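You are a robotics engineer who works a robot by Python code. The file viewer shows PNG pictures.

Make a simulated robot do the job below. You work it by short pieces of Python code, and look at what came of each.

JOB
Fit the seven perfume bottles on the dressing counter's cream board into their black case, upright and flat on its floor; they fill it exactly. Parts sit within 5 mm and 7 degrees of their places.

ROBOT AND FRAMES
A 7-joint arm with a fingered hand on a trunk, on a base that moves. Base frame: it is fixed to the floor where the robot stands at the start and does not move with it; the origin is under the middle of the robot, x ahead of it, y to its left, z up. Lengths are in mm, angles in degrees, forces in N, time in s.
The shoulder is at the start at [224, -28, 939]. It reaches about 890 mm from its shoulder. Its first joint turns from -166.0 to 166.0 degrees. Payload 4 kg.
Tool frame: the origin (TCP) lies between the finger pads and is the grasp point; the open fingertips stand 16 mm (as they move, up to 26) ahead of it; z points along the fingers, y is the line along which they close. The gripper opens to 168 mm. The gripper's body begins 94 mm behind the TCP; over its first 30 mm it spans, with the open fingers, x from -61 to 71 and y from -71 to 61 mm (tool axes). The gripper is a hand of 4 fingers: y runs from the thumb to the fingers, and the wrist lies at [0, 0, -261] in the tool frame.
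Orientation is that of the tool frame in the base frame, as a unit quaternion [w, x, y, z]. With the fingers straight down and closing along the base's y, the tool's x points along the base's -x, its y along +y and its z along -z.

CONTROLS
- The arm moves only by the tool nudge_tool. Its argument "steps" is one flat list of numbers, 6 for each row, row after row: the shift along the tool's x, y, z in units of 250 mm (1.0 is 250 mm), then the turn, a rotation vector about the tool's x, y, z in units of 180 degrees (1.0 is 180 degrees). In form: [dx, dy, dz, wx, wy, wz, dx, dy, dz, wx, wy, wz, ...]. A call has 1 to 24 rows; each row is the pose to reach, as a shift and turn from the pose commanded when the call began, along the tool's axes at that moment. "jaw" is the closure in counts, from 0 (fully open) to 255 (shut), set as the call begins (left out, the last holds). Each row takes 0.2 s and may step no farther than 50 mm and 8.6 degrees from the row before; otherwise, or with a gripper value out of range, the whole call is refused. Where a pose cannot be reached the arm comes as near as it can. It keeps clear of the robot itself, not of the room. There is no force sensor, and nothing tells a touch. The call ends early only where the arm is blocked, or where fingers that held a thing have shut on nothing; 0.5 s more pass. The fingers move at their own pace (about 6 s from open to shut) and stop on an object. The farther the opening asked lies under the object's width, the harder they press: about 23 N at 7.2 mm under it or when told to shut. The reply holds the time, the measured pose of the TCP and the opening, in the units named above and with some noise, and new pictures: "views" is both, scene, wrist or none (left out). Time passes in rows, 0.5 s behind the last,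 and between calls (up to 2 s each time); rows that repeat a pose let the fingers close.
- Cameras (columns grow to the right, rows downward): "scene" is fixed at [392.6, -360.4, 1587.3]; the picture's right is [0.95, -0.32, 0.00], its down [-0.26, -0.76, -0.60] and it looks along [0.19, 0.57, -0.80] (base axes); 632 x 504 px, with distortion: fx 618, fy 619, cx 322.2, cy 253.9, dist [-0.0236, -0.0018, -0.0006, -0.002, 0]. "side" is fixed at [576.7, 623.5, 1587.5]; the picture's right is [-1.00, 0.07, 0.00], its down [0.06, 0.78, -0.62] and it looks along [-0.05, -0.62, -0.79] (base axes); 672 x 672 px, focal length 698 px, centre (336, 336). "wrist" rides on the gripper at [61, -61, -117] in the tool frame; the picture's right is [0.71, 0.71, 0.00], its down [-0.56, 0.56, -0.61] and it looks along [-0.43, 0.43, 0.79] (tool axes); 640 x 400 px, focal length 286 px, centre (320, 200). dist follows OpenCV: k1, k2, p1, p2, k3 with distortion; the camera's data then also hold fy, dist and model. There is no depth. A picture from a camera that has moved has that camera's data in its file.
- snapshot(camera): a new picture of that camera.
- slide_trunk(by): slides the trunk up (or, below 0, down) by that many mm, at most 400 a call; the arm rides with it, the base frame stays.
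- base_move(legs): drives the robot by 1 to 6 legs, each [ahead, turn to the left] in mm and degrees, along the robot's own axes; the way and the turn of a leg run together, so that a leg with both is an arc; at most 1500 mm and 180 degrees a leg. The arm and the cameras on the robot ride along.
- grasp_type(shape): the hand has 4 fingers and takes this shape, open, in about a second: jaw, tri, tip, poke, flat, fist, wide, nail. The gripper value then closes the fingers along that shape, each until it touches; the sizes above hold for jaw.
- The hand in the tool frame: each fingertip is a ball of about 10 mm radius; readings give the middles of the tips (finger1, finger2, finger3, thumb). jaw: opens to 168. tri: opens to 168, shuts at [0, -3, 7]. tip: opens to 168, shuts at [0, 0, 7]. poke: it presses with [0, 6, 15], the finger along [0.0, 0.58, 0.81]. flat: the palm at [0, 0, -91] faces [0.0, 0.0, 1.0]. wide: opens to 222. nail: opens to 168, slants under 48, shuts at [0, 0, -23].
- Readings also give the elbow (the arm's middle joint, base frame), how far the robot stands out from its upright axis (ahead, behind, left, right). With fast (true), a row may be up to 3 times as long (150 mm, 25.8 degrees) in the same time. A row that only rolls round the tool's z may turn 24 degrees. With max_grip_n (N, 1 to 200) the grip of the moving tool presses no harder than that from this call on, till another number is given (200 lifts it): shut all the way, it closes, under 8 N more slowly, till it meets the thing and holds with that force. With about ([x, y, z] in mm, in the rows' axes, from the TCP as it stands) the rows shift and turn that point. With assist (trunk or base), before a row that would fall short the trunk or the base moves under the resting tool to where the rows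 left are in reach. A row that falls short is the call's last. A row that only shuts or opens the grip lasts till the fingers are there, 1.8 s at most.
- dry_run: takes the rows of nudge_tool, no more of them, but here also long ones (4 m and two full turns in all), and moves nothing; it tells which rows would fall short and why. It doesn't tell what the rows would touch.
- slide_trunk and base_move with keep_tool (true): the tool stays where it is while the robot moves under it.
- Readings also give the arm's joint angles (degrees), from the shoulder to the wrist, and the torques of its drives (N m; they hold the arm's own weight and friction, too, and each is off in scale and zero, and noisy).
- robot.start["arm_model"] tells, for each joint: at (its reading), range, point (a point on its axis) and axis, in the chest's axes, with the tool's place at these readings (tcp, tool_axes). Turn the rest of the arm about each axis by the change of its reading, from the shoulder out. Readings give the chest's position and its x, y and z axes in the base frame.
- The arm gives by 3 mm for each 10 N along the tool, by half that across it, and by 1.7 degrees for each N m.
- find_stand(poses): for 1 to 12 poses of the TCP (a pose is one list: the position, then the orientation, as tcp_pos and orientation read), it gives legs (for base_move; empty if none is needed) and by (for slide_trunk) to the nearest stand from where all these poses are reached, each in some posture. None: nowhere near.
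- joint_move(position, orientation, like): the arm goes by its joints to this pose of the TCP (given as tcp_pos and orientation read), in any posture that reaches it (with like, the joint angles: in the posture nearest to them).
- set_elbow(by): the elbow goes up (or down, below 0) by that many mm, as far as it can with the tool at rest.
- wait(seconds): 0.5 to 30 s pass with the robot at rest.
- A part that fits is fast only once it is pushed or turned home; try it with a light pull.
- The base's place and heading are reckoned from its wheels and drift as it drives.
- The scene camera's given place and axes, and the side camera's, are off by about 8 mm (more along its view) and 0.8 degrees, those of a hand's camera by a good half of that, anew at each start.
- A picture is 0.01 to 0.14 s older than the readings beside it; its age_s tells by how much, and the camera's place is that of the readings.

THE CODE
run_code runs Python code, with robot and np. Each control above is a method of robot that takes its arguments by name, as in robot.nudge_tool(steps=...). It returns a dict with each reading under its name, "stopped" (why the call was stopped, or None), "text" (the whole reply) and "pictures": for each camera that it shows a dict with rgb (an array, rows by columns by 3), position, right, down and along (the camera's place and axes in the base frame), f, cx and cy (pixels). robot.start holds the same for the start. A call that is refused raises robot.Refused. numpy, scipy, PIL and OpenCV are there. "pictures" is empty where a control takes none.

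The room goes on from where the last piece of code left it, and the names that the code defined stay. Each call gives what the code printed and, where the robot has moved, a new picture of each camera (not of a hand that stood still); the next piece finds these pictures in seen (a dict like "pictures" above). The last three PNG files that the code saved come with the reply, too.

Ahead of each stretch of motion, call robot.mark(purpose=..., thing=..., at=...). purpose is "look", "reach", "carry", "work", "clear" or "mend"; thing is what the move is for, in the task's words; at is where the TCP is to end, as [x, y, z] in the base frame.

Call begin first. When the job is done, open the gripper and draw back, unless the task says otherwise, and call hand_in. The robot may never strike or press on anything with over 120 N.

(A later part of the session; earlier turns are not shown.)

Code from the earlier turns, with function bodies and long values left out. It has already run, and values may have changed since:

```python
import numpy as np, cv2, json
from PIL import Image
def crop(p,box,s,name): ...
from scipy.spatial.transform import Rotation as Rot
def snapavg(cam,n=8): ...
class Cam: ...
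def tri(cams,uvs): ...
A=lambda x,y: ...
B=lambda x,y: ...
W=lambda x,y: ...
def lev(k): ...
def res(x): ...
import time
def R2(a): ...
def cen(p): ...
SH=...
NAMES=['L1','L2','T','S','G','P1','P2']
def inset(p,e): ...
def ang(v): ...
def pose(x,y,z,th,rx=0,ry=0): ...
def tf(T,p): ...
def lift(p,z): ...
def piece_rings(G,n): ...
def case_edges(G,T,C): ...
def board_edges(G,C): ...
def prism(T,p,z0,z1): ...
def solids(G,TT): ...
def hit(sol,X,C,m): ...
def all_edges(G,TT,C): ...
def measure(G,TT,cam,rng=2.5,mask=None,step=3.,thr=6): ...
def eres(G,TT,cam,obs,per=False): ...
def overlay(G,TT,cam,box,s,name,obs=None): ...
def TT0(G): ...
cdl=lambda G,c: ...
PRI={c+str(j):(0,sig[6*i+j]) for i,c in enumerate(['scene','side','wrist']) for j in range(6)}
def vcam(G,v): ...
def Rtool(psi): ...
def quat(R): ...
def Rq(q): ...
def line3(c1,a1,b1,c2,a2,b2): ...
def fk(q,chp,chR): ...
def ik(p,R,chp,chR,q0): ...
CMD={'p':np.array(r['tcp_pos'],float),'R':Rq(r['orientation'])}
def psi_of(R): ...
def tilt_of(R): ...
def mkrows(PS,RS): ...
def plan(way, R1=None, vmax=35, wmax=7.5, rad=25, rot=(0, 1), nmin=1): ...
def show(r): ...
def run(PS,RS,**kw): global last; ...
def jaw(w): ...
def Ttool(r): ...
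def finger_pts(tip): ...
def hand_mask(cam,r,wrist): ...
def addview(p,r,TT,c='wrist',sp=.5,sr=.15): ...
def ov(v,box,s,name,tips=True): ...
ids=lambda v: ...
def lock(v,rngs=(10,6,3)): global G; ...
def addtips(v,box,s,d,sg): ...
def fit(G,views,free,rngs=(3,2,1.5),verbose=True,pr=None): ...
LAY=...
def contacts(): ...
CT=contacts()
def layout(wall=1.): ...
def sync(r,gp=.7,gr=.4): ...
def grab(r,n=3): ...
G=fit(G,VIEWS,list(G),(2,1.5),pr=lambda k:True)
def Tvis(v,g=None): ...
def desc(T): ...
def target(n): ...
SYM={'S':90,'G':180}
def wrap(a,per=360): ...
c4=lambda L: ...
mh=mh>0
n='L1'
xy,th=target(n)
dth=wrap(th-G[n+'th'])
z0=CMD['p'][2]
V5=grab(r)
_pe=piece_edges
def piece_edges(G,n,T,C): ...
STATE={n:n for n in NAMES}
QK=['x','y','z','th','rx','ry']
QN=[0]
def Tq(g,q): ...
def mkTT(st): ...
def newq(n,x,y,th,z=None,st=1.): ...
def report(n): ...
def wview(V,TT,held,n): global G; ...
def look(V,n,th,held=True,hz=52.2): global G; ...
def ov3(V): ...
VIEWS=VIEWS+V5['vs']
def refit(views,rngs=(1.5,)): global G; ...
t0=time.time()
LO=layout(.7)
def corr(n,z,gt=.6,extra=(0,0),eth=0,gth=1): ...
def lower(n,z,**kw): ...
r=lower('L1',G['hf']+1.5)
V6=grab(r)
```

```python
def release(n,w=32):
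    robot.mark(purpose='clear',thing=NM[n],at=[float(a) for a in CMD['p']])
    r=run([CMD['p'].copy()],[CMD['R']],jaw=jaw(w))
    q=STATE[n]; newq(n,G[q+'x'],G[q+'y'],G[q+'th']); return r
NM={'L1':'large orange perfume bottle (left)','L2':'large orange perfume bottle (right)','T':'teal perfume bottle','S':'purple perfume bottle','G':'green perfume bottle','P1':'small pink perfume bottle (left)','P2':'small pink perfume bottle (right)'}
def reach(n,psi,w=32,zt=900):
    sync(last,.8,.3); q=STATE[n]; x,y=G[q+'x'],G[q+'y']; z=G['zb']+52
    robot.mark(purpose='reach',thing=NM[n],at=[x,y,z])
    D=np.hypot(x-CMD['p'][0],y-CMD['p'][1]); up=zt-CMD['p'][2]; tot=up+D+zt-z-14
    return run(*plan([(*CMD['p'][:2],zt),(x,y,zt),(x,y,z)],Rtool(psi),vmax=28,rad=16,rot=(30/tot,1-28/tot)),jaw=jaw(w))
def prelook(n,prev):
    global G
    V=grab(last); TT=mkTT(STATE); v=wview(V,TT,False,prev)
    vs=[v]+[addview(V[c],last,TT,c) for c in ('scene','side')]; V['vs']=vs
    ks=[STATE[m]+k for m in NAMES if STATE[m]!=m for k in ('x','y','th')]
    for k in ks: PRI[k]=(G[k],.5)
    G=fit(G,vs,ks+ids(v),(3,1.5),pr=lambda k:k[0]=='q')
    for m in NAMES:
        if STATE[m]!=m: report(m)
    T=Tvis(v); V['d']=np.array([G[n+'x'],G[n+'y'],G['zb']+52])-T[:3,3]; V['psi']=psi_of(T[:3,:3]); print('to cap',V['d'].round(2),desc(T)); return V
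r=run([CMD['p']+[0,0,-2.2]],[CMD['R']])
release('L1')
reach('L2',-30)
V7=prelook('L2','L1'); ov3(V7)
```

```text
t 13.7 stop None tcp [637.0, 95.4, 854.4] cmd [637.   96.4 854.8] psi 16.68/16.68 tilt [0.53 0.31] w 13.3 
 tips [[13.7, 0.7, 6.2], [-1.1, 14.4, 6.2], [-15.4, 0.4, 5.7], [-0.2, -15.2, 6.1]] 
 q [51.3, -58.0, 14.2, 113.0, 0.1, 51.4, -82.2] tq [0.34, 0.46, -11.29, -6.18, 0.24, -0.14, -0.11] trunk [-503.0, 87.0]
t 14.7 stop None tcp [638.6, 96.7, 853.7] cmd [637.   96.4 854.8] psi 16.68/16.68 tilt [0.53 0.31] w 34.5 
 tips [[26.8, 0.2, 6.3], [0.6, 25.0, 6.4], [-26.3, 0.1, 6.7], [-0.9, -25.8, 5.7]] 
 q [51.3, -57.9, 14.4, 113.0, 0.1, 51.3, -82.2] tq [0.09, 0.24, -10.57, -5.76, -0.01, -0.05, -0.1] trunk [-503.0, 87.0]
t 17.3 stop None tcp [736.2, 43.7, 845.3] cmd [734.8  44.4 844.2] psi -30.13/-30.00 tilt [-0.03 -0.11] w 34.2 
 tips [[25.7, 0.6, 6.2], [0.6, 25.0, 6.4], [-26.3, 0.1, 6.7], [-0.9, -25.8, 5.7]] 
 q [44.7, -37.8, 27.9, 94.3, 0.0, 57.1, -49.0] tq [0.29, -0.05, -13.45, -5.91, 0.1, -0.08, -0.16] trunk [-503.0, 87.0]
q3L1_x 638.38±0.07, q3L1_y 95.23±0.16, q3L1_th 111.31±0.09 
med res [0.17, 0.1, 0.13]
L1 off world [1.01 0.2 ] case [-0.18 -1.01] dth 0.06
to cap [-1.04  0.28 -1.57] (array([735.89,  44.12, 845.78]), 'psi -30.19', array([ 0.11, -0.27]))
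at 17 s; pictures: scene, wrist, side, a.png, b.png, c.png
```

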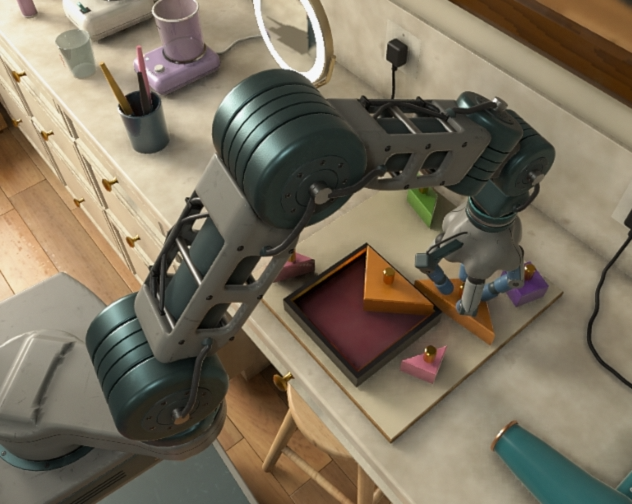

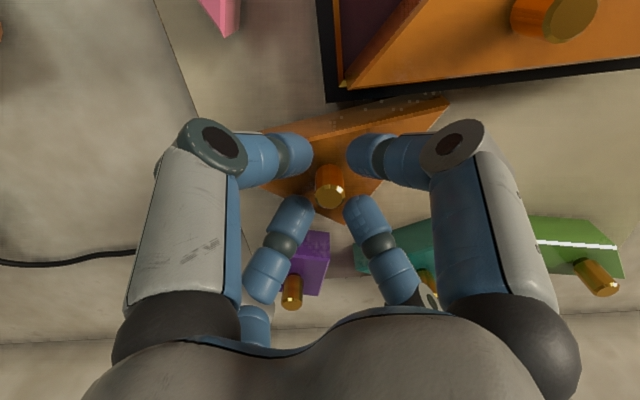

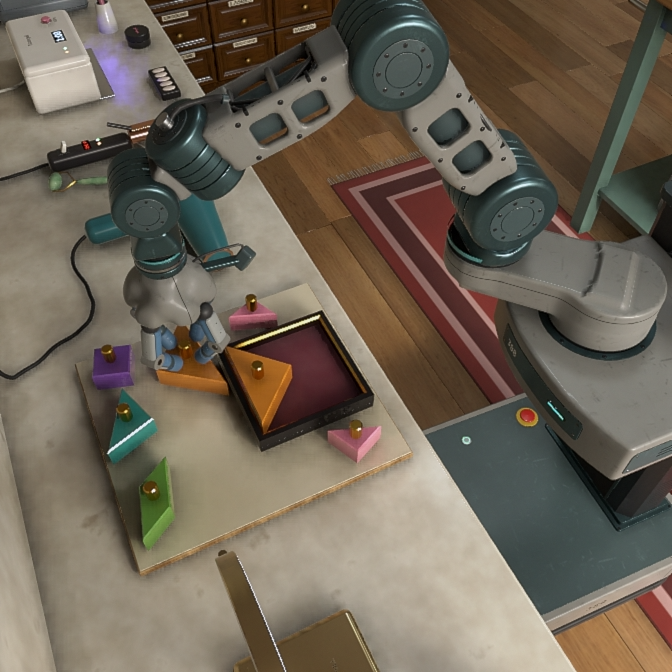

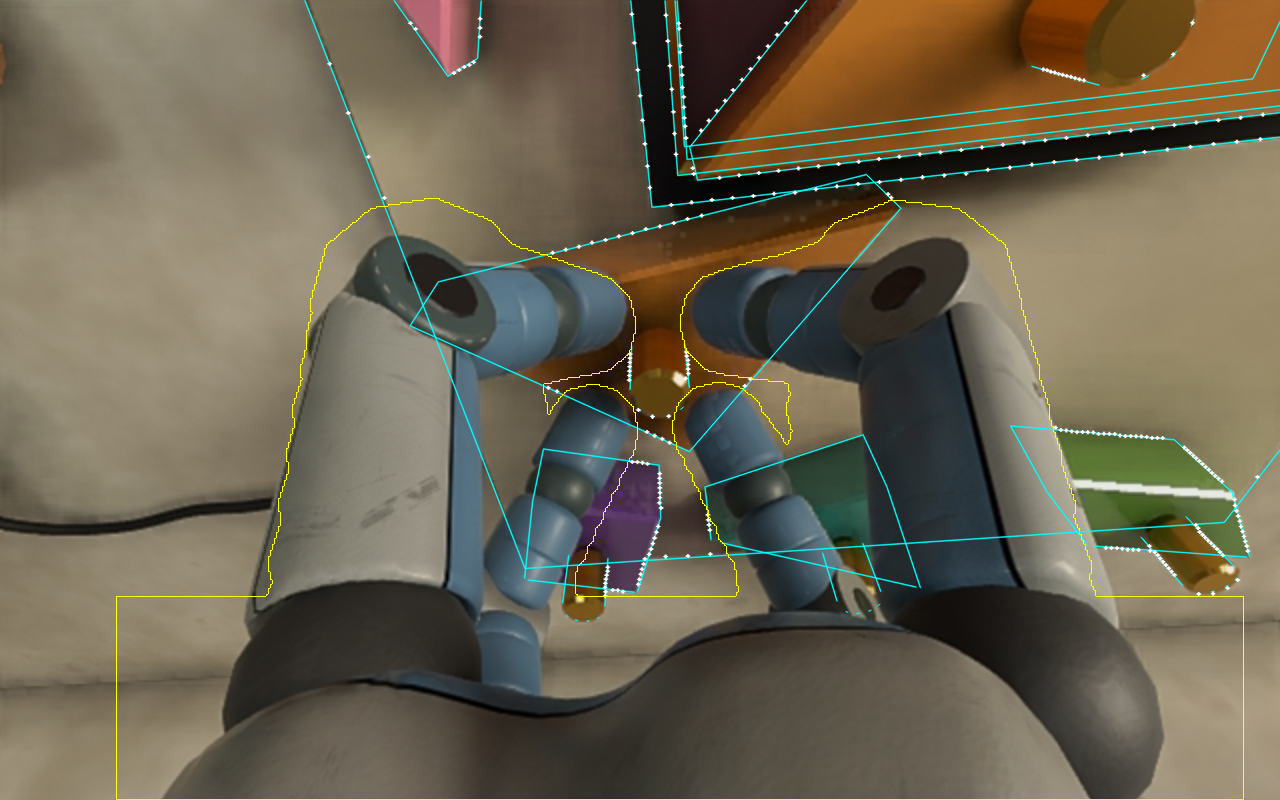

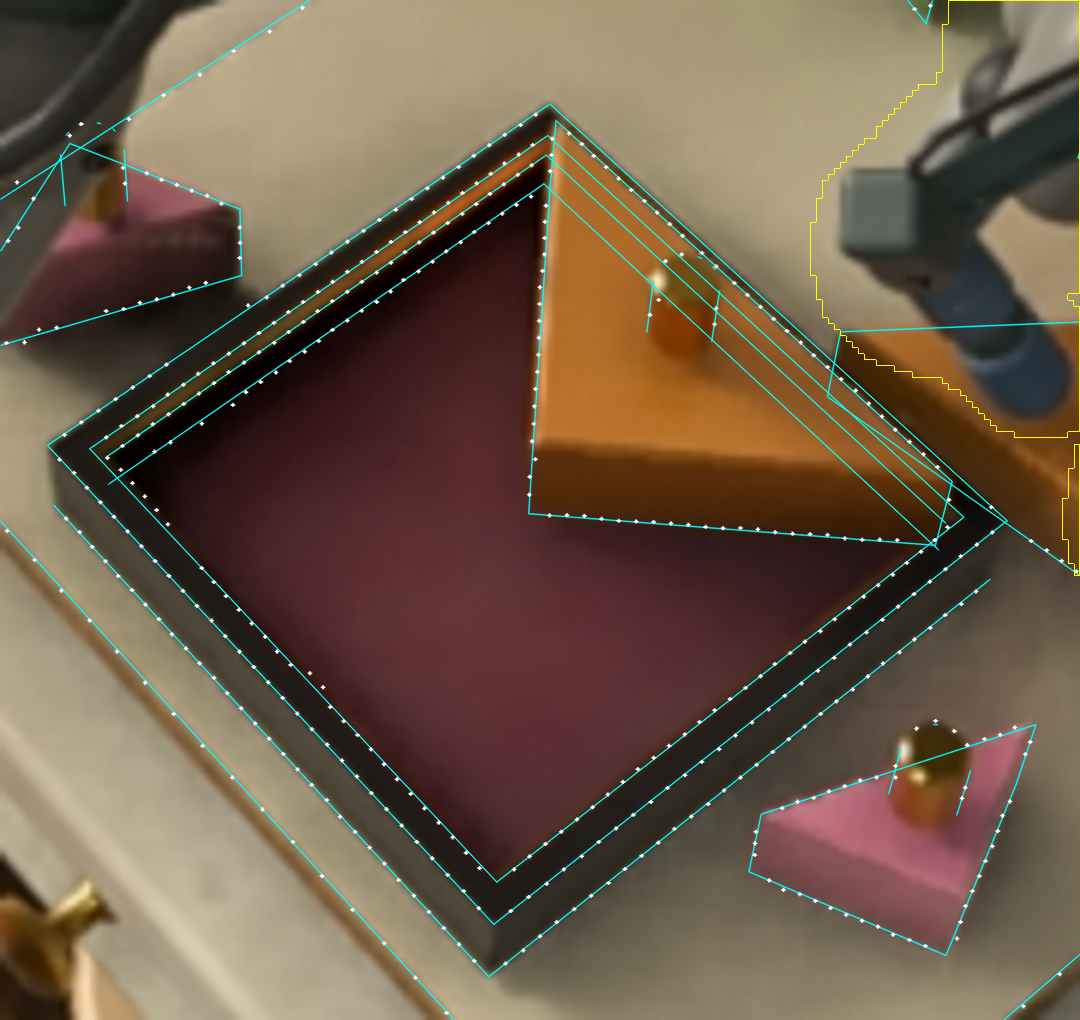

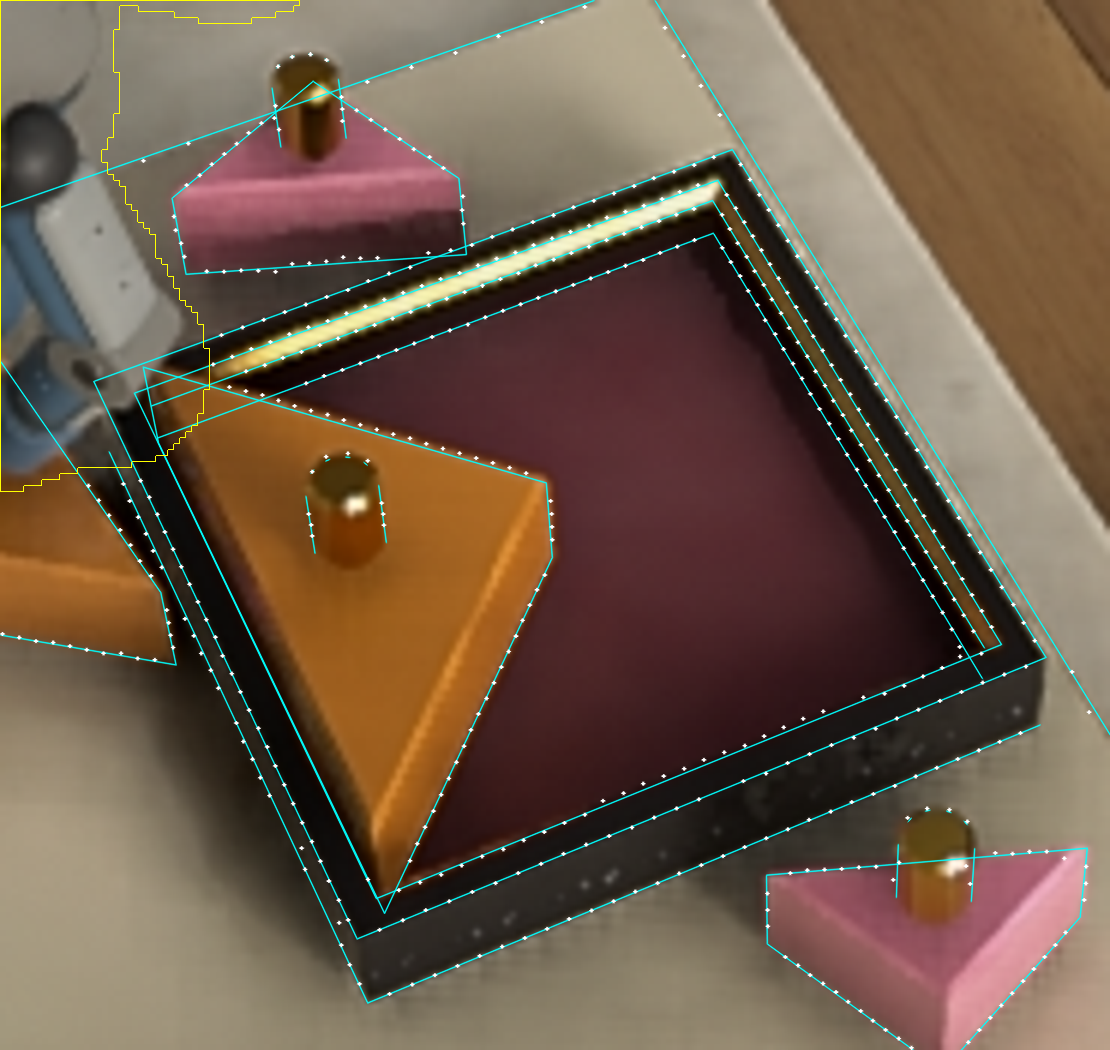

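```python
def grip(V):
    p=CMD['p']+V['d']*[1,1,1]+[0,0,-.2]
    return run([p,p,p],[CMD['R']]*3,jaw=255,max_grip_n=18)
def carry(n,V,hl=78,hh=48,extra=(0,0)):
    CMD['p']=np.array([G[n+'x'],G[n+'y'],G['zb']+51.8]); z0=CMD['p'][2]
    xy,th=target(n); xy=xy+extra; dth=wrap(th-G[n+'th'],SYM.get(n,360))
    robot.mark(purpose='carry',thing=NM[n],at=[*xy,z0+12])
    D=np.linalg.norm(xy-CMD['p'][:2]); tot=hl+D+hl-hh-16
    Rz=np.eye(3);Rz[:2,:2]=R2(dth)
    return run(*plan([CMD['p']+[0,0,hl],(*xy,z0+hl),(*xy,z0+hh)],Rz@CMD['R'],vmax=24,wmax=7,rad=20,rot=(55/tot,1-22/tot)))
r=grip(V7)
assert 8<r['gripper_width']<20
r=carry('L2',V7)
V8=grab(r); look(V8,'L2',target('L2')[1]); ov3(V8)
```

```text
t 18.3 stop None tcp [734.5, 45.3, 843.9] cmd [733.8  44.7 842.4] psi -30.13/-30.00 tilt [ 0.05 -0.25] w 14.1 
 tips [[16.9, 0.0, 6.3], [0.3, 16.5, 6.7], [-15.3, -0.7, 7.3], [0.4, -17.1, 6.3]] 
 q [44.7, -37.9, 28.1, 94.4, 0.1, 56.8, -49.0] tq [-0.14, 0.08, -12.97, -5.67, -0.14, 0.2, -0.1] trunk [-503.0, 87.0]
t 22.1 stop None tcp [606.9, 32.5, 891.1] cmd [610.7  34.4 892. ] psi 51.95/51.94 tilt [-0.15  0.05] w 14.3 
 tips [[15.0, -0.4, 6.0], [-0.5, 14.3, 6.3], [-14.2, 0.8, 6.5], [-0.3, -14.4, 5.7]] 
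 q [60.3, -61.3, 5.9, 116.2, 0.0, 57.3, -123.1] tq [-0.28, 0.97, -9.62, -7.16, 0.01, 0.02, -0.12] trunk [-503.0, 87.0]
q4L2_x 607.44±0.15, q4L2_y 31.13±0.12, q4L2_th 19.72±0.14, q4L2_z 46.23±0.23, q4L2_rx -1.02±0.45, q4L2_ry 1.35±0.30 
med res [0.13, 0.12, 0.12]
tcp vis (array([607.33,  33.83, 891.9 ]), 'psi 51.89', array([-0.01,  0.25])) read [606.9, 32.5, 891.1]
L2 off world [-3.27 -3.31] case [-1.9   4.25] dth -1.53 z 46.23 rx -1.02 ry 1.35
at 22 s; pictures: scene, wrist, side, a.png, b.png, c.png
```

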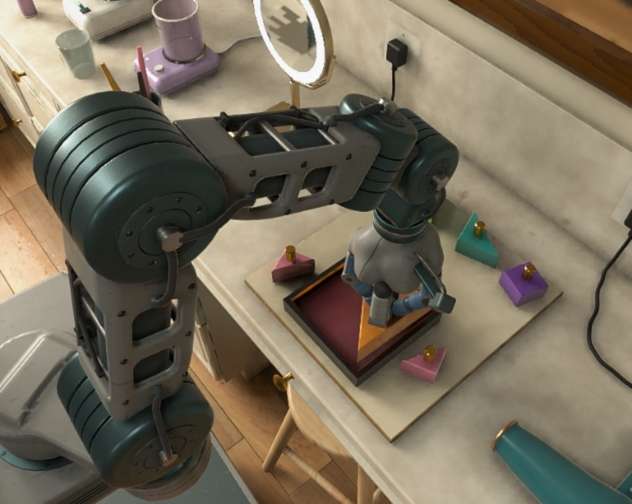

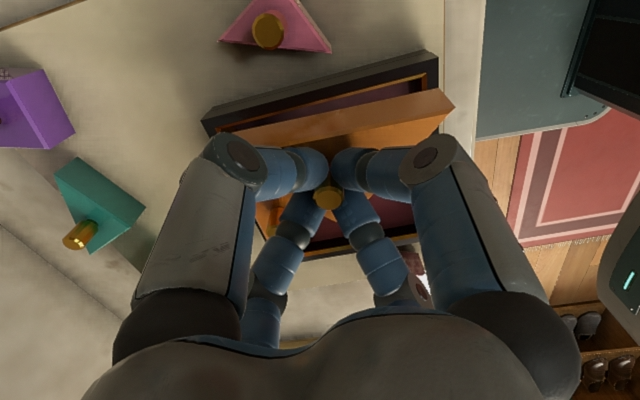

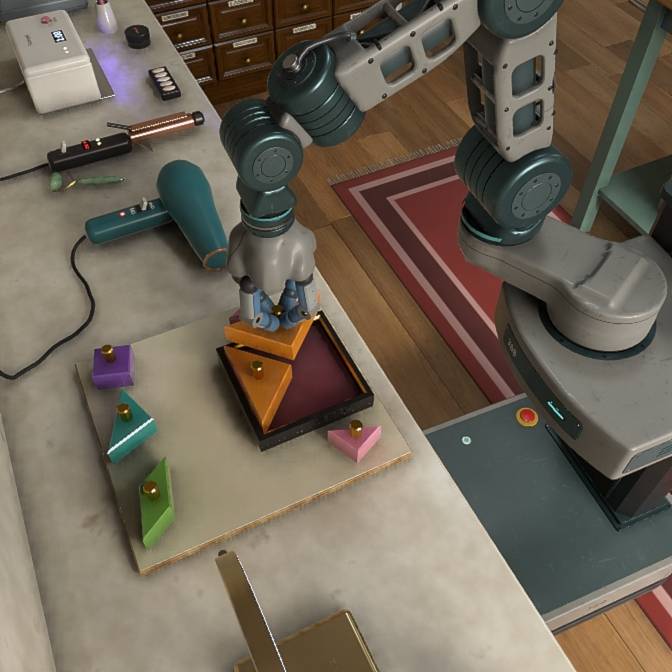

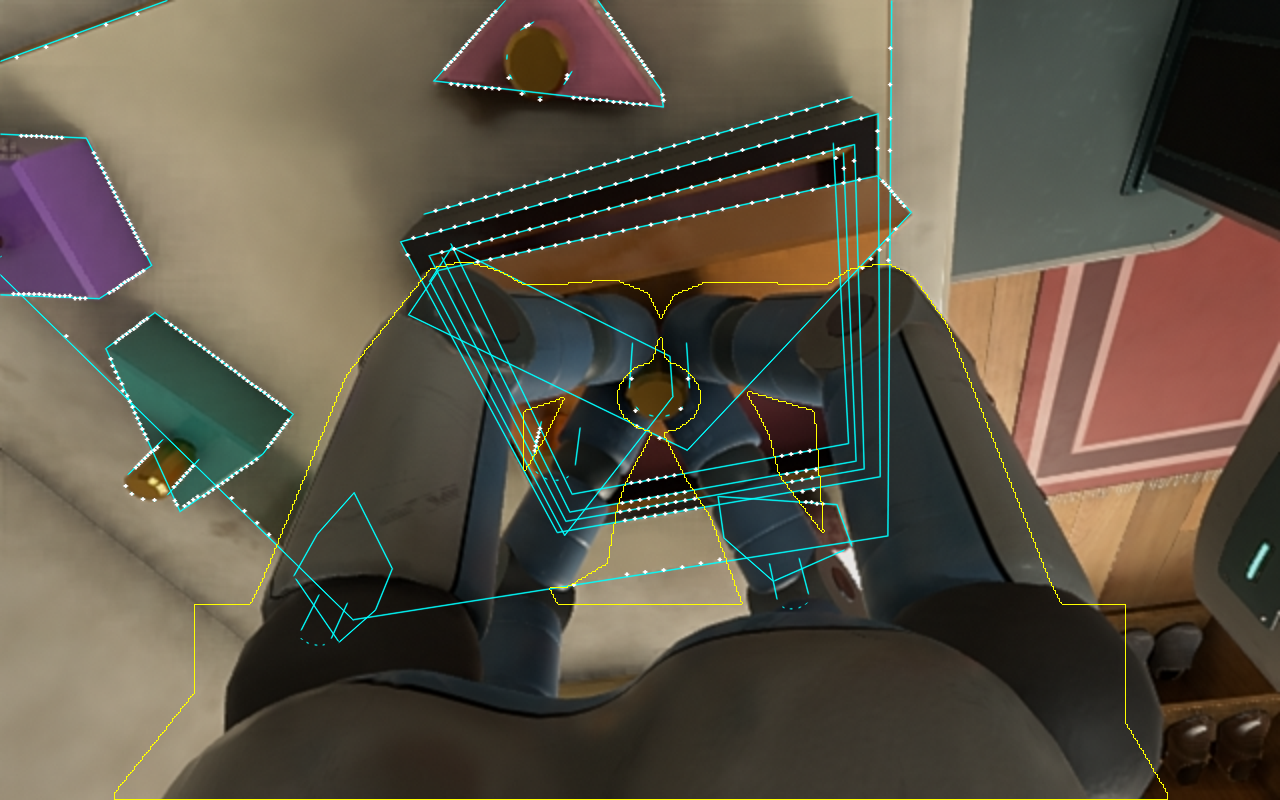

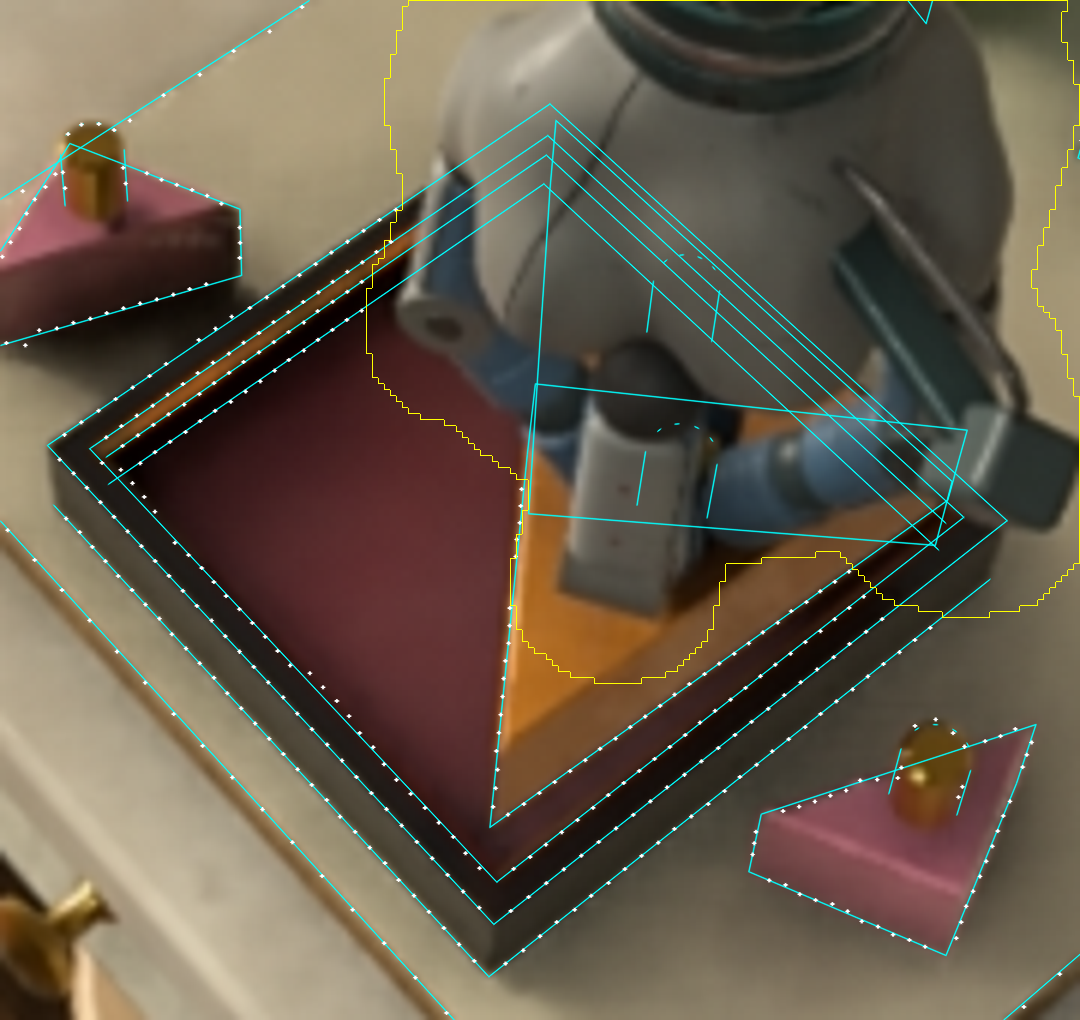

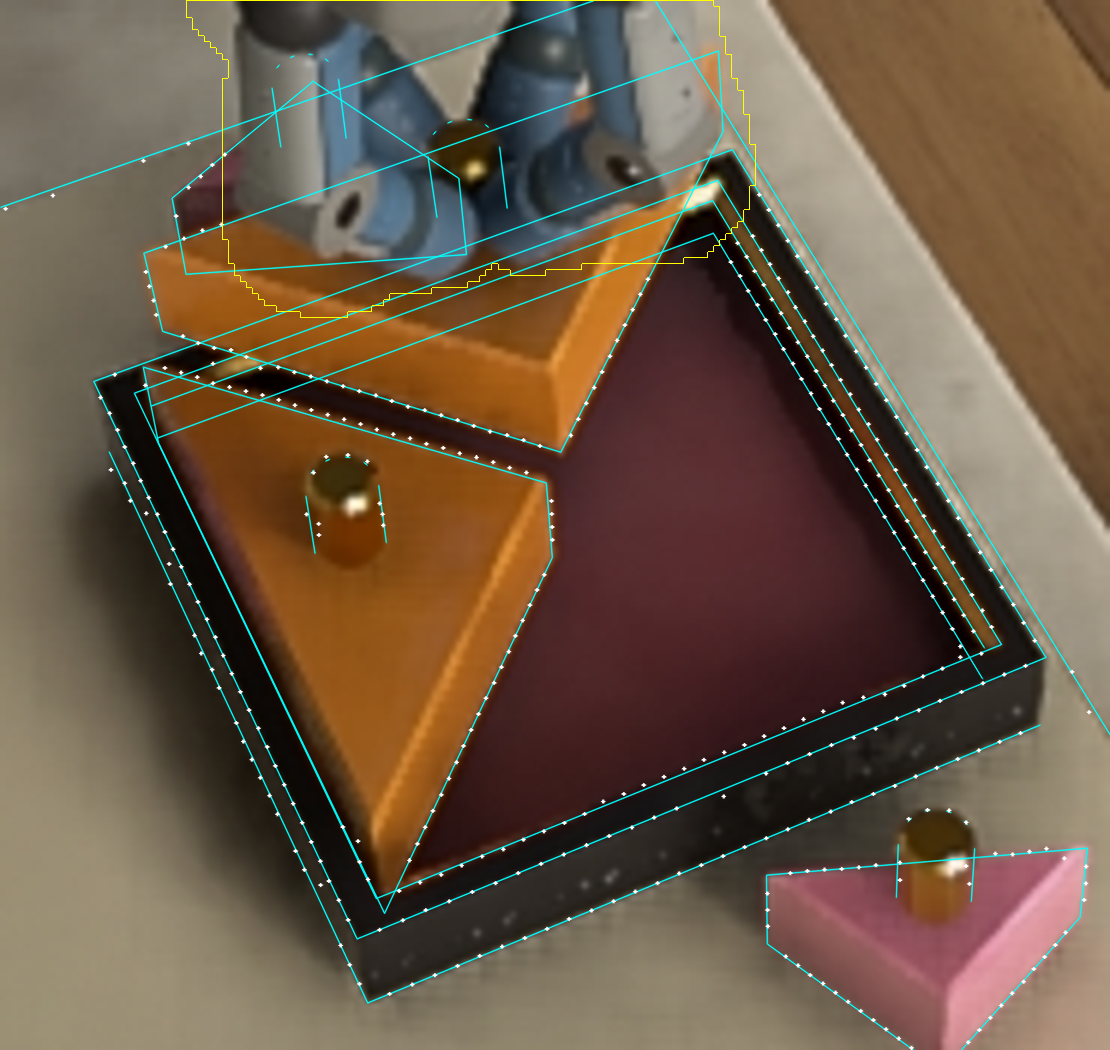

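```python
VIEWS=VIEWS+V7['vs']+V8['vs']
refit(VIEWS); LO=layout(.7); report('L1'); report('L2')
r=lower('L2',41.)
V9=grab(r); look(V9,'L2',target('L2')[1]); ov3(V9)
```

```text
zb 792.06±0.86, L 140.77±0.46, e 0.55±0.05, h 30.36±0.27, bev 1.64±0.26, hc 55.65±0.17, rc 7.74±0.04, ao 80.59±0.19, at 73.43±0.18, ai 70.63±0.17, hk 27.01±0.11, hg 24.02±0.16, hf 11.90±0.14, bx 671.54±0.40, by 109.20±0.40, bth 21.23±0.13, ba 177.60±0.44, bb 162.87±0.40, kx 593.20±0.37, ky 78.21±0.38, kth 21.24±0.12, L1x 696.16±0.45, L1y 206.97±0.46, L2x 734.60±0.48, L2y 44.39±0.47, Tx 805.10±0.59, Ty 139.06±0.53, Sx 836.35±0.65, Sy 44.27±0.61, Gx 762.42±0.58, Gy 248.70±0.56, P1x 519.46±0.43, P1y 185.32±0.48, P2x 646.63±0.49, P2y -31.44±0.50, L1th -256.63±0.17, L2th -60.62±0.14, Tth 86.19±0.17, Gth -80.98±0.16, Sth 4.02±0.21, P1th 1.08±0.24, P2th 181.14±0.21, scene0 -0.37±1.38, scene1 2.47±1.08, scene2 23.67±1.97, scene3 -0.19±0.06, scene4 -0.56±0.09, scene5 -0.33±0.10, side0 -4.94±1.30, side1 5.93±0.93, side2 3.86±1.99, side3 0.17±0.05, side4 0.41±0.09, side5 0.12±0.10, wrist0 -3.67±0.35, wrist1 -0.30±0.36, wrist2 -4.17±0.70, wrist3 0.20±0.08, wrist4 -0.29±0.10, wrist5 0.08±0.11, q1L1_x 637.20±0.38, q1L1_y 93.54±0.40, q1L1_th 112.06±0.18, q1L1_z 35.10±0.29, q1L1_rx -0.20±0.42, q1L1_ry 0.75±0.29, q3L1_x 638.07±0.36, q3L1_y 94.89±0.37, q3L1_th 111.32±0.15, q4L2_x 607.21±0.43, q4L2_y 31.13±0.43, q4L2_th 19.71±0.19, q4L2_z 46.30±0.26, q4L2_rx -0.93±0.45, q4L2_ry 1.29±0.29 
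med res [0.09, 0.11, 0.12, 0.09, 0.1, 0.13, 0.12, 0.1, 0.11, 0.15, 0.1, 0.11, 0.12, 0.1, 0.1]
[('L1', 'K', 0.69), ('L1', 'S', 1.16), ('L1', 'P2', 1.16), ('L1', 'L2', 0.99), ('L2', 'K', 0.69), ('L2', 'G', 1.16), ('L2', 'P1', 1.16), ('T', 'S', 1.16), ('T', 'G', 1.16), ('T', 'K', 0.81), ('T', 'K', 0.81), ('S', 'P1', 1.16), ('S', 'P2', 1.16), ('G', 'K', 0.82), ('G', 'P1', 1.08), ('P2', 'K', 0.82)]
L1 off world [ 0.99 -0.2 ] case [-0.54 -0.85] dth 0.08
L2 off world [-3.17 -3.32] case [-1.95  4.16] dth -1.53 z 46.30 rx -0.93 ry 1.29
t 23.0 stop None tcp [610.5, 35.3, 884.7] cmd [613.2  37.2 886.7] psi 53.49/53.48 tilt [0.51 0.77] w 14.3 
 tips [[15.0, -0.4, 6.0], [-0.5, 14.3, 6.3], [-14.2, 0.8, 6.5], [-0.3, -14.4, 5.7]] 
 q [60.6, -61.5, 6.4, 116.9, -0.8, 55.2, -124.0] tq [0.33, 0.18, -10.12, -6.59, -0.06, -0.1, -0.04] trunk [-503.0, 87.0]
q5L2_x 609.68±0.14, q5L2_y 34.94±0.12, q5L2_th 21.37±0.14, q5L2_z 40.89±0.30, q5L2_rx -1.55±0.40, q5L2_ry 0.58±0.29 
med res [0.13, 0.1, 0.12]
tcp vis (array([609.75,  36.79, 884.96]), 'psi 53.41', array([0.46, 0.94])) read [610.5, 35.3, 884.7]
L2 off world [-0.71  0.5 ] case [0.72 0.48] dth 0.13 z 40.89 rx -1.55 ry 0.58
at 23 s; pictures: scene, wrist, side, a.png, b.png, c.png
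```

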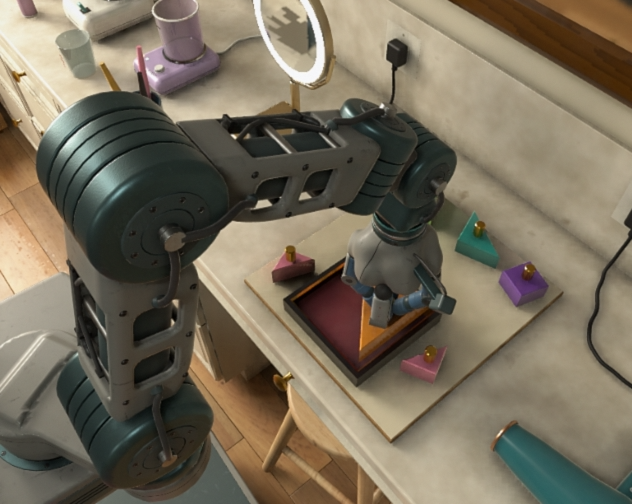

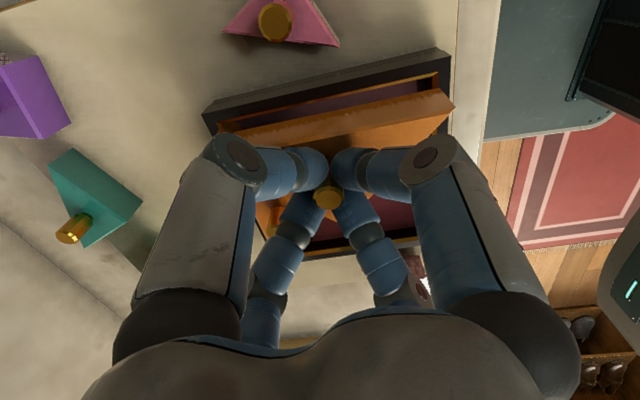

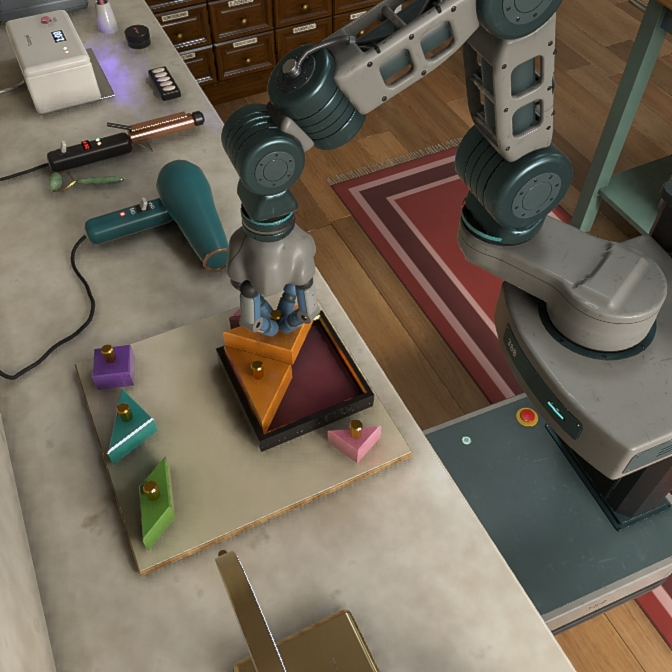

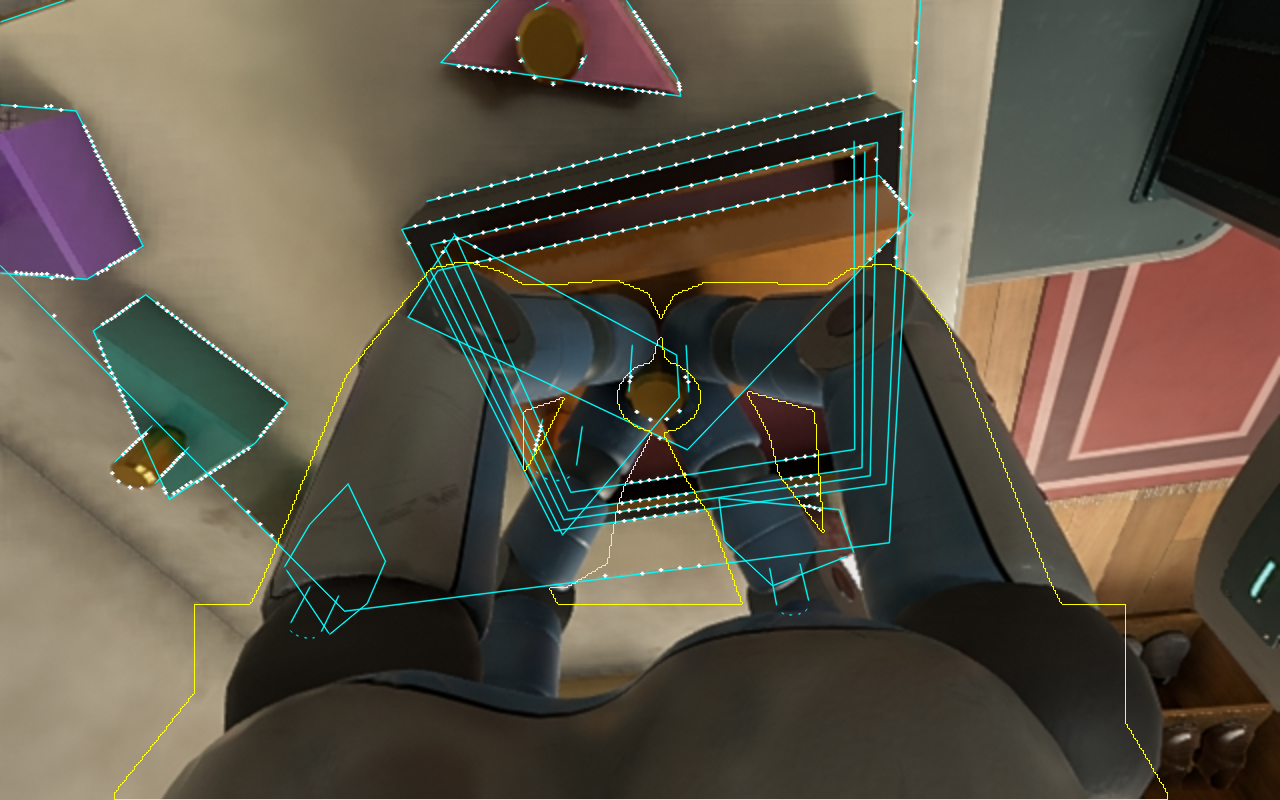

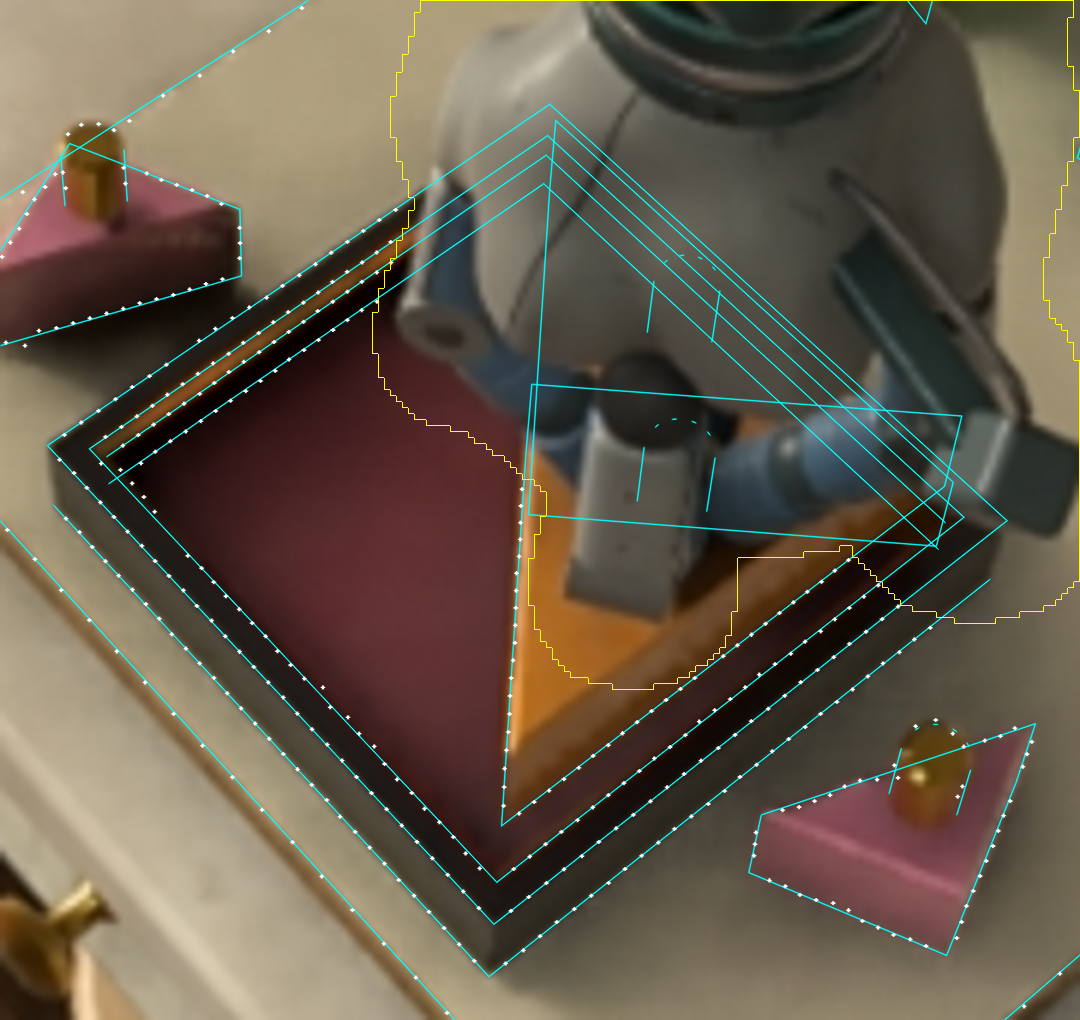

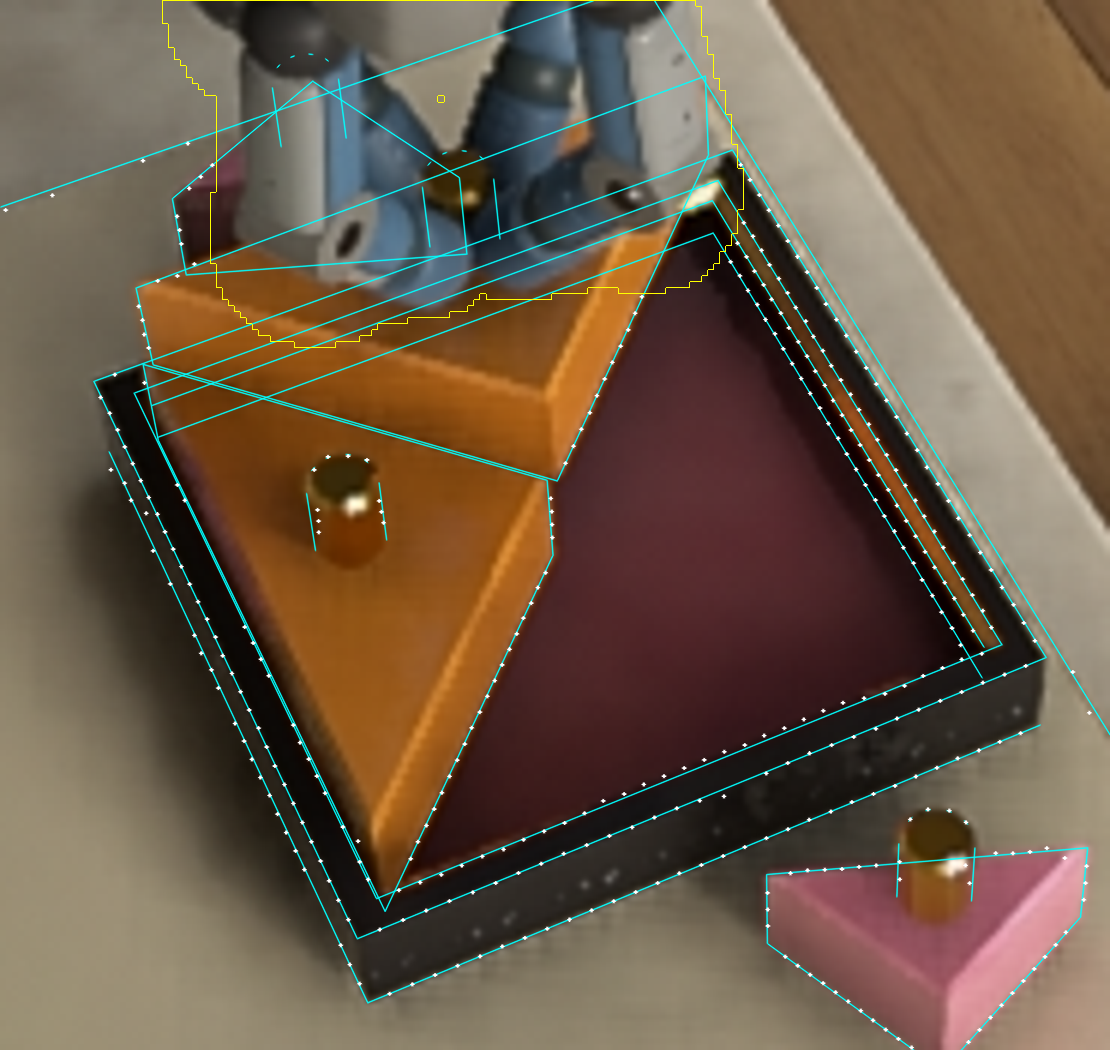

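```python
FL=np.diag([-1.,1,-1,1])
def Theld(g,h,v):
    T=Tvis(v,g)@FL@pose(g[h+'x'],g[h+'y'],-7,g[h+'th'],g[h+'rx'],g[h+'ry'])
    return T@pose(0,0,7-g[h+'z'],0)
HOLD={}
def newhold(n,th):
    QN[0]+=1; h='h%d_'%QN[0]; HOLD.clear(); HOLD.update(n=n,h=h,vs=[],free=[h+k for k in QK])
    for k,a,s in zip(QK,[HOFF[0],HOFF[1],52,th,0,0],[.4,.4,1.2,5,1.5,1.5]): G[h+k]=float(a); PRI[h+k]=(a,s)
HOFF=[0,0]
def look(V,verbose=True):
    global G
    n,h=HOLD['n'],HOLD['h']; r=V['r']; base=mkTT({m:q for m,q in STATE.items() if m!=n}); box={}
    def TT(g):
        o=base(g); o[n]=Theld(g,h,box['v']); return o
    v=addview(V['wrist'],r,TT,sp=3,sr=.4); box['v']=v; v['mask']=mh; v['keep']=lambda k:k[0]!=n
    G=fit(G,[v],ids(v),(6,3),verbose=False); del v['keep']
    for j,k in enumerate(ids(v)): PRI[k]=(0,1. if j<3 else .2)
    vs=[v]+[addview(V[c],r,TT,c) for c in ('scene','side')]; V['vs']=vs
    if not HOLD['vs']: G=fit(G,vs,HOLD['free'],(5,3),verbose=False)
    HOLD['vs']+=vs; HOLD['free']+=ids(v)
    G=fit(G,HOLD['vs'],HOLD['free'],(2,1.5),pr=lambda k:k[0]=='h')
    return state_from(V)
def state_from(V):
    n=HOLD['n']; v=V['vs'][0]; T=Theld(G,HOLD['h'],v)
    newq(n,T[0,3],T[1,3],ang(T[:2,0]),T[2,3]-G['zb']); q=STATE[n]; G[q+'rx'],G[q+'ry']=-np.degrees(T[1,2]),np.degrees(T[0,2])
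    print('tcp vis',desc(Tvis(v)),'read',V['r']['tcp_pos'])
    print([{k[1:]:a for k,a in eres(G,w['TT'](G),vcam(G,w),w['obs'],True).items() if k[0]==n and k[1]!='ct'} for w in V['vs']])
    return report(n)
def gaps(n):
    def PW(m):
        if STATE[m]==m: xy,th=target(m)
        else:
            q=STATE[m]; xy=np.array([G[q+'x'],G[q+'y']]); th=target(m)[1]+wrap(G[q+'th']-target(m)[1],SYM.get(m,360))
        return ((inset(SH[m]*G['L']/4,G['e'])@R2(th).T+xy)-[G['kx'],G['ky']])@R2(G['kth']+90)
    out=[]
    for a,i,b,j,nr in CT:
        if n is not None and n not in (a,b): continue
        P=PW(a); e1=P[[i,(i+1)%len(P)]]
        if b=='K': g=G['ai']-e1@nr
        else:
            Q=PW(b); e2=Q[[(j+1)%len(Q),j]]; t=np.array([-nr[1],nr[0]]); s=[max(e1[0]@t,e2[0]@t),min(e1[1]@t,e2[1]@t)]
            g=np.interp(s,e2@t,e2@nr)-np.interp(s,e1@t,e1@nr)
        out.append('%s-%s %.1f/%.1f'%(a,b,*g))
    print('gaps',', '.join(out))
newhold('L2',19.7-51.9); look(V8); look(V9); gaps('L2')
```

```text
h6_x -0.04±0.17, h6_y -0.94±0.22, h6_z 53.45±0.22, h6_th -32.14±0.12, h6_rx -1.53±0.33, h6_ry 2.75±0.27 
med res [0.12, 0.1, 0.12]
tcp vis (array([607.06,  33.71, 891.8 ]), 'psi 51.91', array([-0.07,  0.23])) read [606.9, 32.5, 891.1]
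[{('b', 0): (0.0, 28), ('t', 1): (-1.15, 1), ('t', 2): (0.02, 4), ('c', -1): (0.08, 2), ('c', 1): (0.01, 3), ('v', 0): (-0.03, 8)}, {('b', 0): (0.0, 24), ('t', 2): (0.04, 13), ('v', 0): (-0.28, 3)}, {('t', 0): (-0.13, 4), ('b', 1): (-0.02, 23), ('b', 2): (-0.01, 11), ('v', 1): (0.32, 4)}]
L2 off world [-3.07 -3.66] case [-2.3   4.19] dth -1.50 z 46.34 rx -2.88 ry 0.56
h6_x -0.11±0.17, h6_y -0.67±0.20, h6_z 53.57±0.20, h6_th -32.18±0.11, h6_rx -1.69±0.31, h6_ry 2.84±0.26 
med res [0.13, 0.11, 0.12, 0.13, 0.12, 0.12]
tcp vis (array([609.63,  36.79, 884.94]), 'psi 53.40', array([0.49, 0.93])) read [610.5, 35.3, 884.7]
[{('b', 0): (-0.49, 5), ('t', 1): (-0.85, 1), ('t', 2): (-0.23, 4), ('c', -1): (-1.06, 2), ('v', 0): (0.34, 8)}, {('b', 0): (0.67, 24), ('t', 2): (-0.36, 15), ('v', 0): (0.34, 3)}, {('t', 0): (-0.1, 3), ('b', 2): (-0.12, 11), ('v', 1): (-0.1, 4)}]
L2 off world [-0.1   0.04] case [0.07 0.08] dth -0.05 z 39.35 rx -2.36 ry -0.15
gaps L1-L2 1.1/1.4, L2-K 0.8/0.7, L2-G 1.0/1.0, L2-P1 1.1/1.0
at 23 s; pictures: none, as the robot has not moved
```

```python
def stack(ims,box,s,name,horiz=False,gam=.7):
    L=[np.array(Image.fromarray((255*(np.clip(p['f32'],0,255)/255)**gam).astype(np.uint8)).crop(box).resize(((box[2]-box[0])*s,(box[3]-box[1])*s),Image.BICUBIC)) for p in ims]
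    Image.fromarray(np.concatenate(L,1 if horiz else 0)).save(name)
stack([V8['wrist'],V9['wrist']],(195,60,475,225),4,'a.png')
stack([V8['side'],V9['side']],(215,285,335,385),7,'b.png')
stack([V8['scene'],V9['scene']],(340,280,450,390),6,'c.png',True)
for V in (V8,V9):
    o=V['vs'][0]['obs'][('L2','b',0)]; print(np.polyfit(o[1][:,0]-330,o[1][:,1],1),o[1].round(1)[::4])
```

```text
[ -0.21541196 110.71540085] [[429.8  89.1]
 [398.6  95.9]
 [368.5 102.5]
 [339.3 108.7]
 [311.  114.8]
 [283.6 120.6]
 [257.1 126.4]]
[ -0.21103119 108.94304649] [[276.1 120.4]
 [224.5 131.3]]
at 23 s; pictures: a.png, b.png, c.png
```

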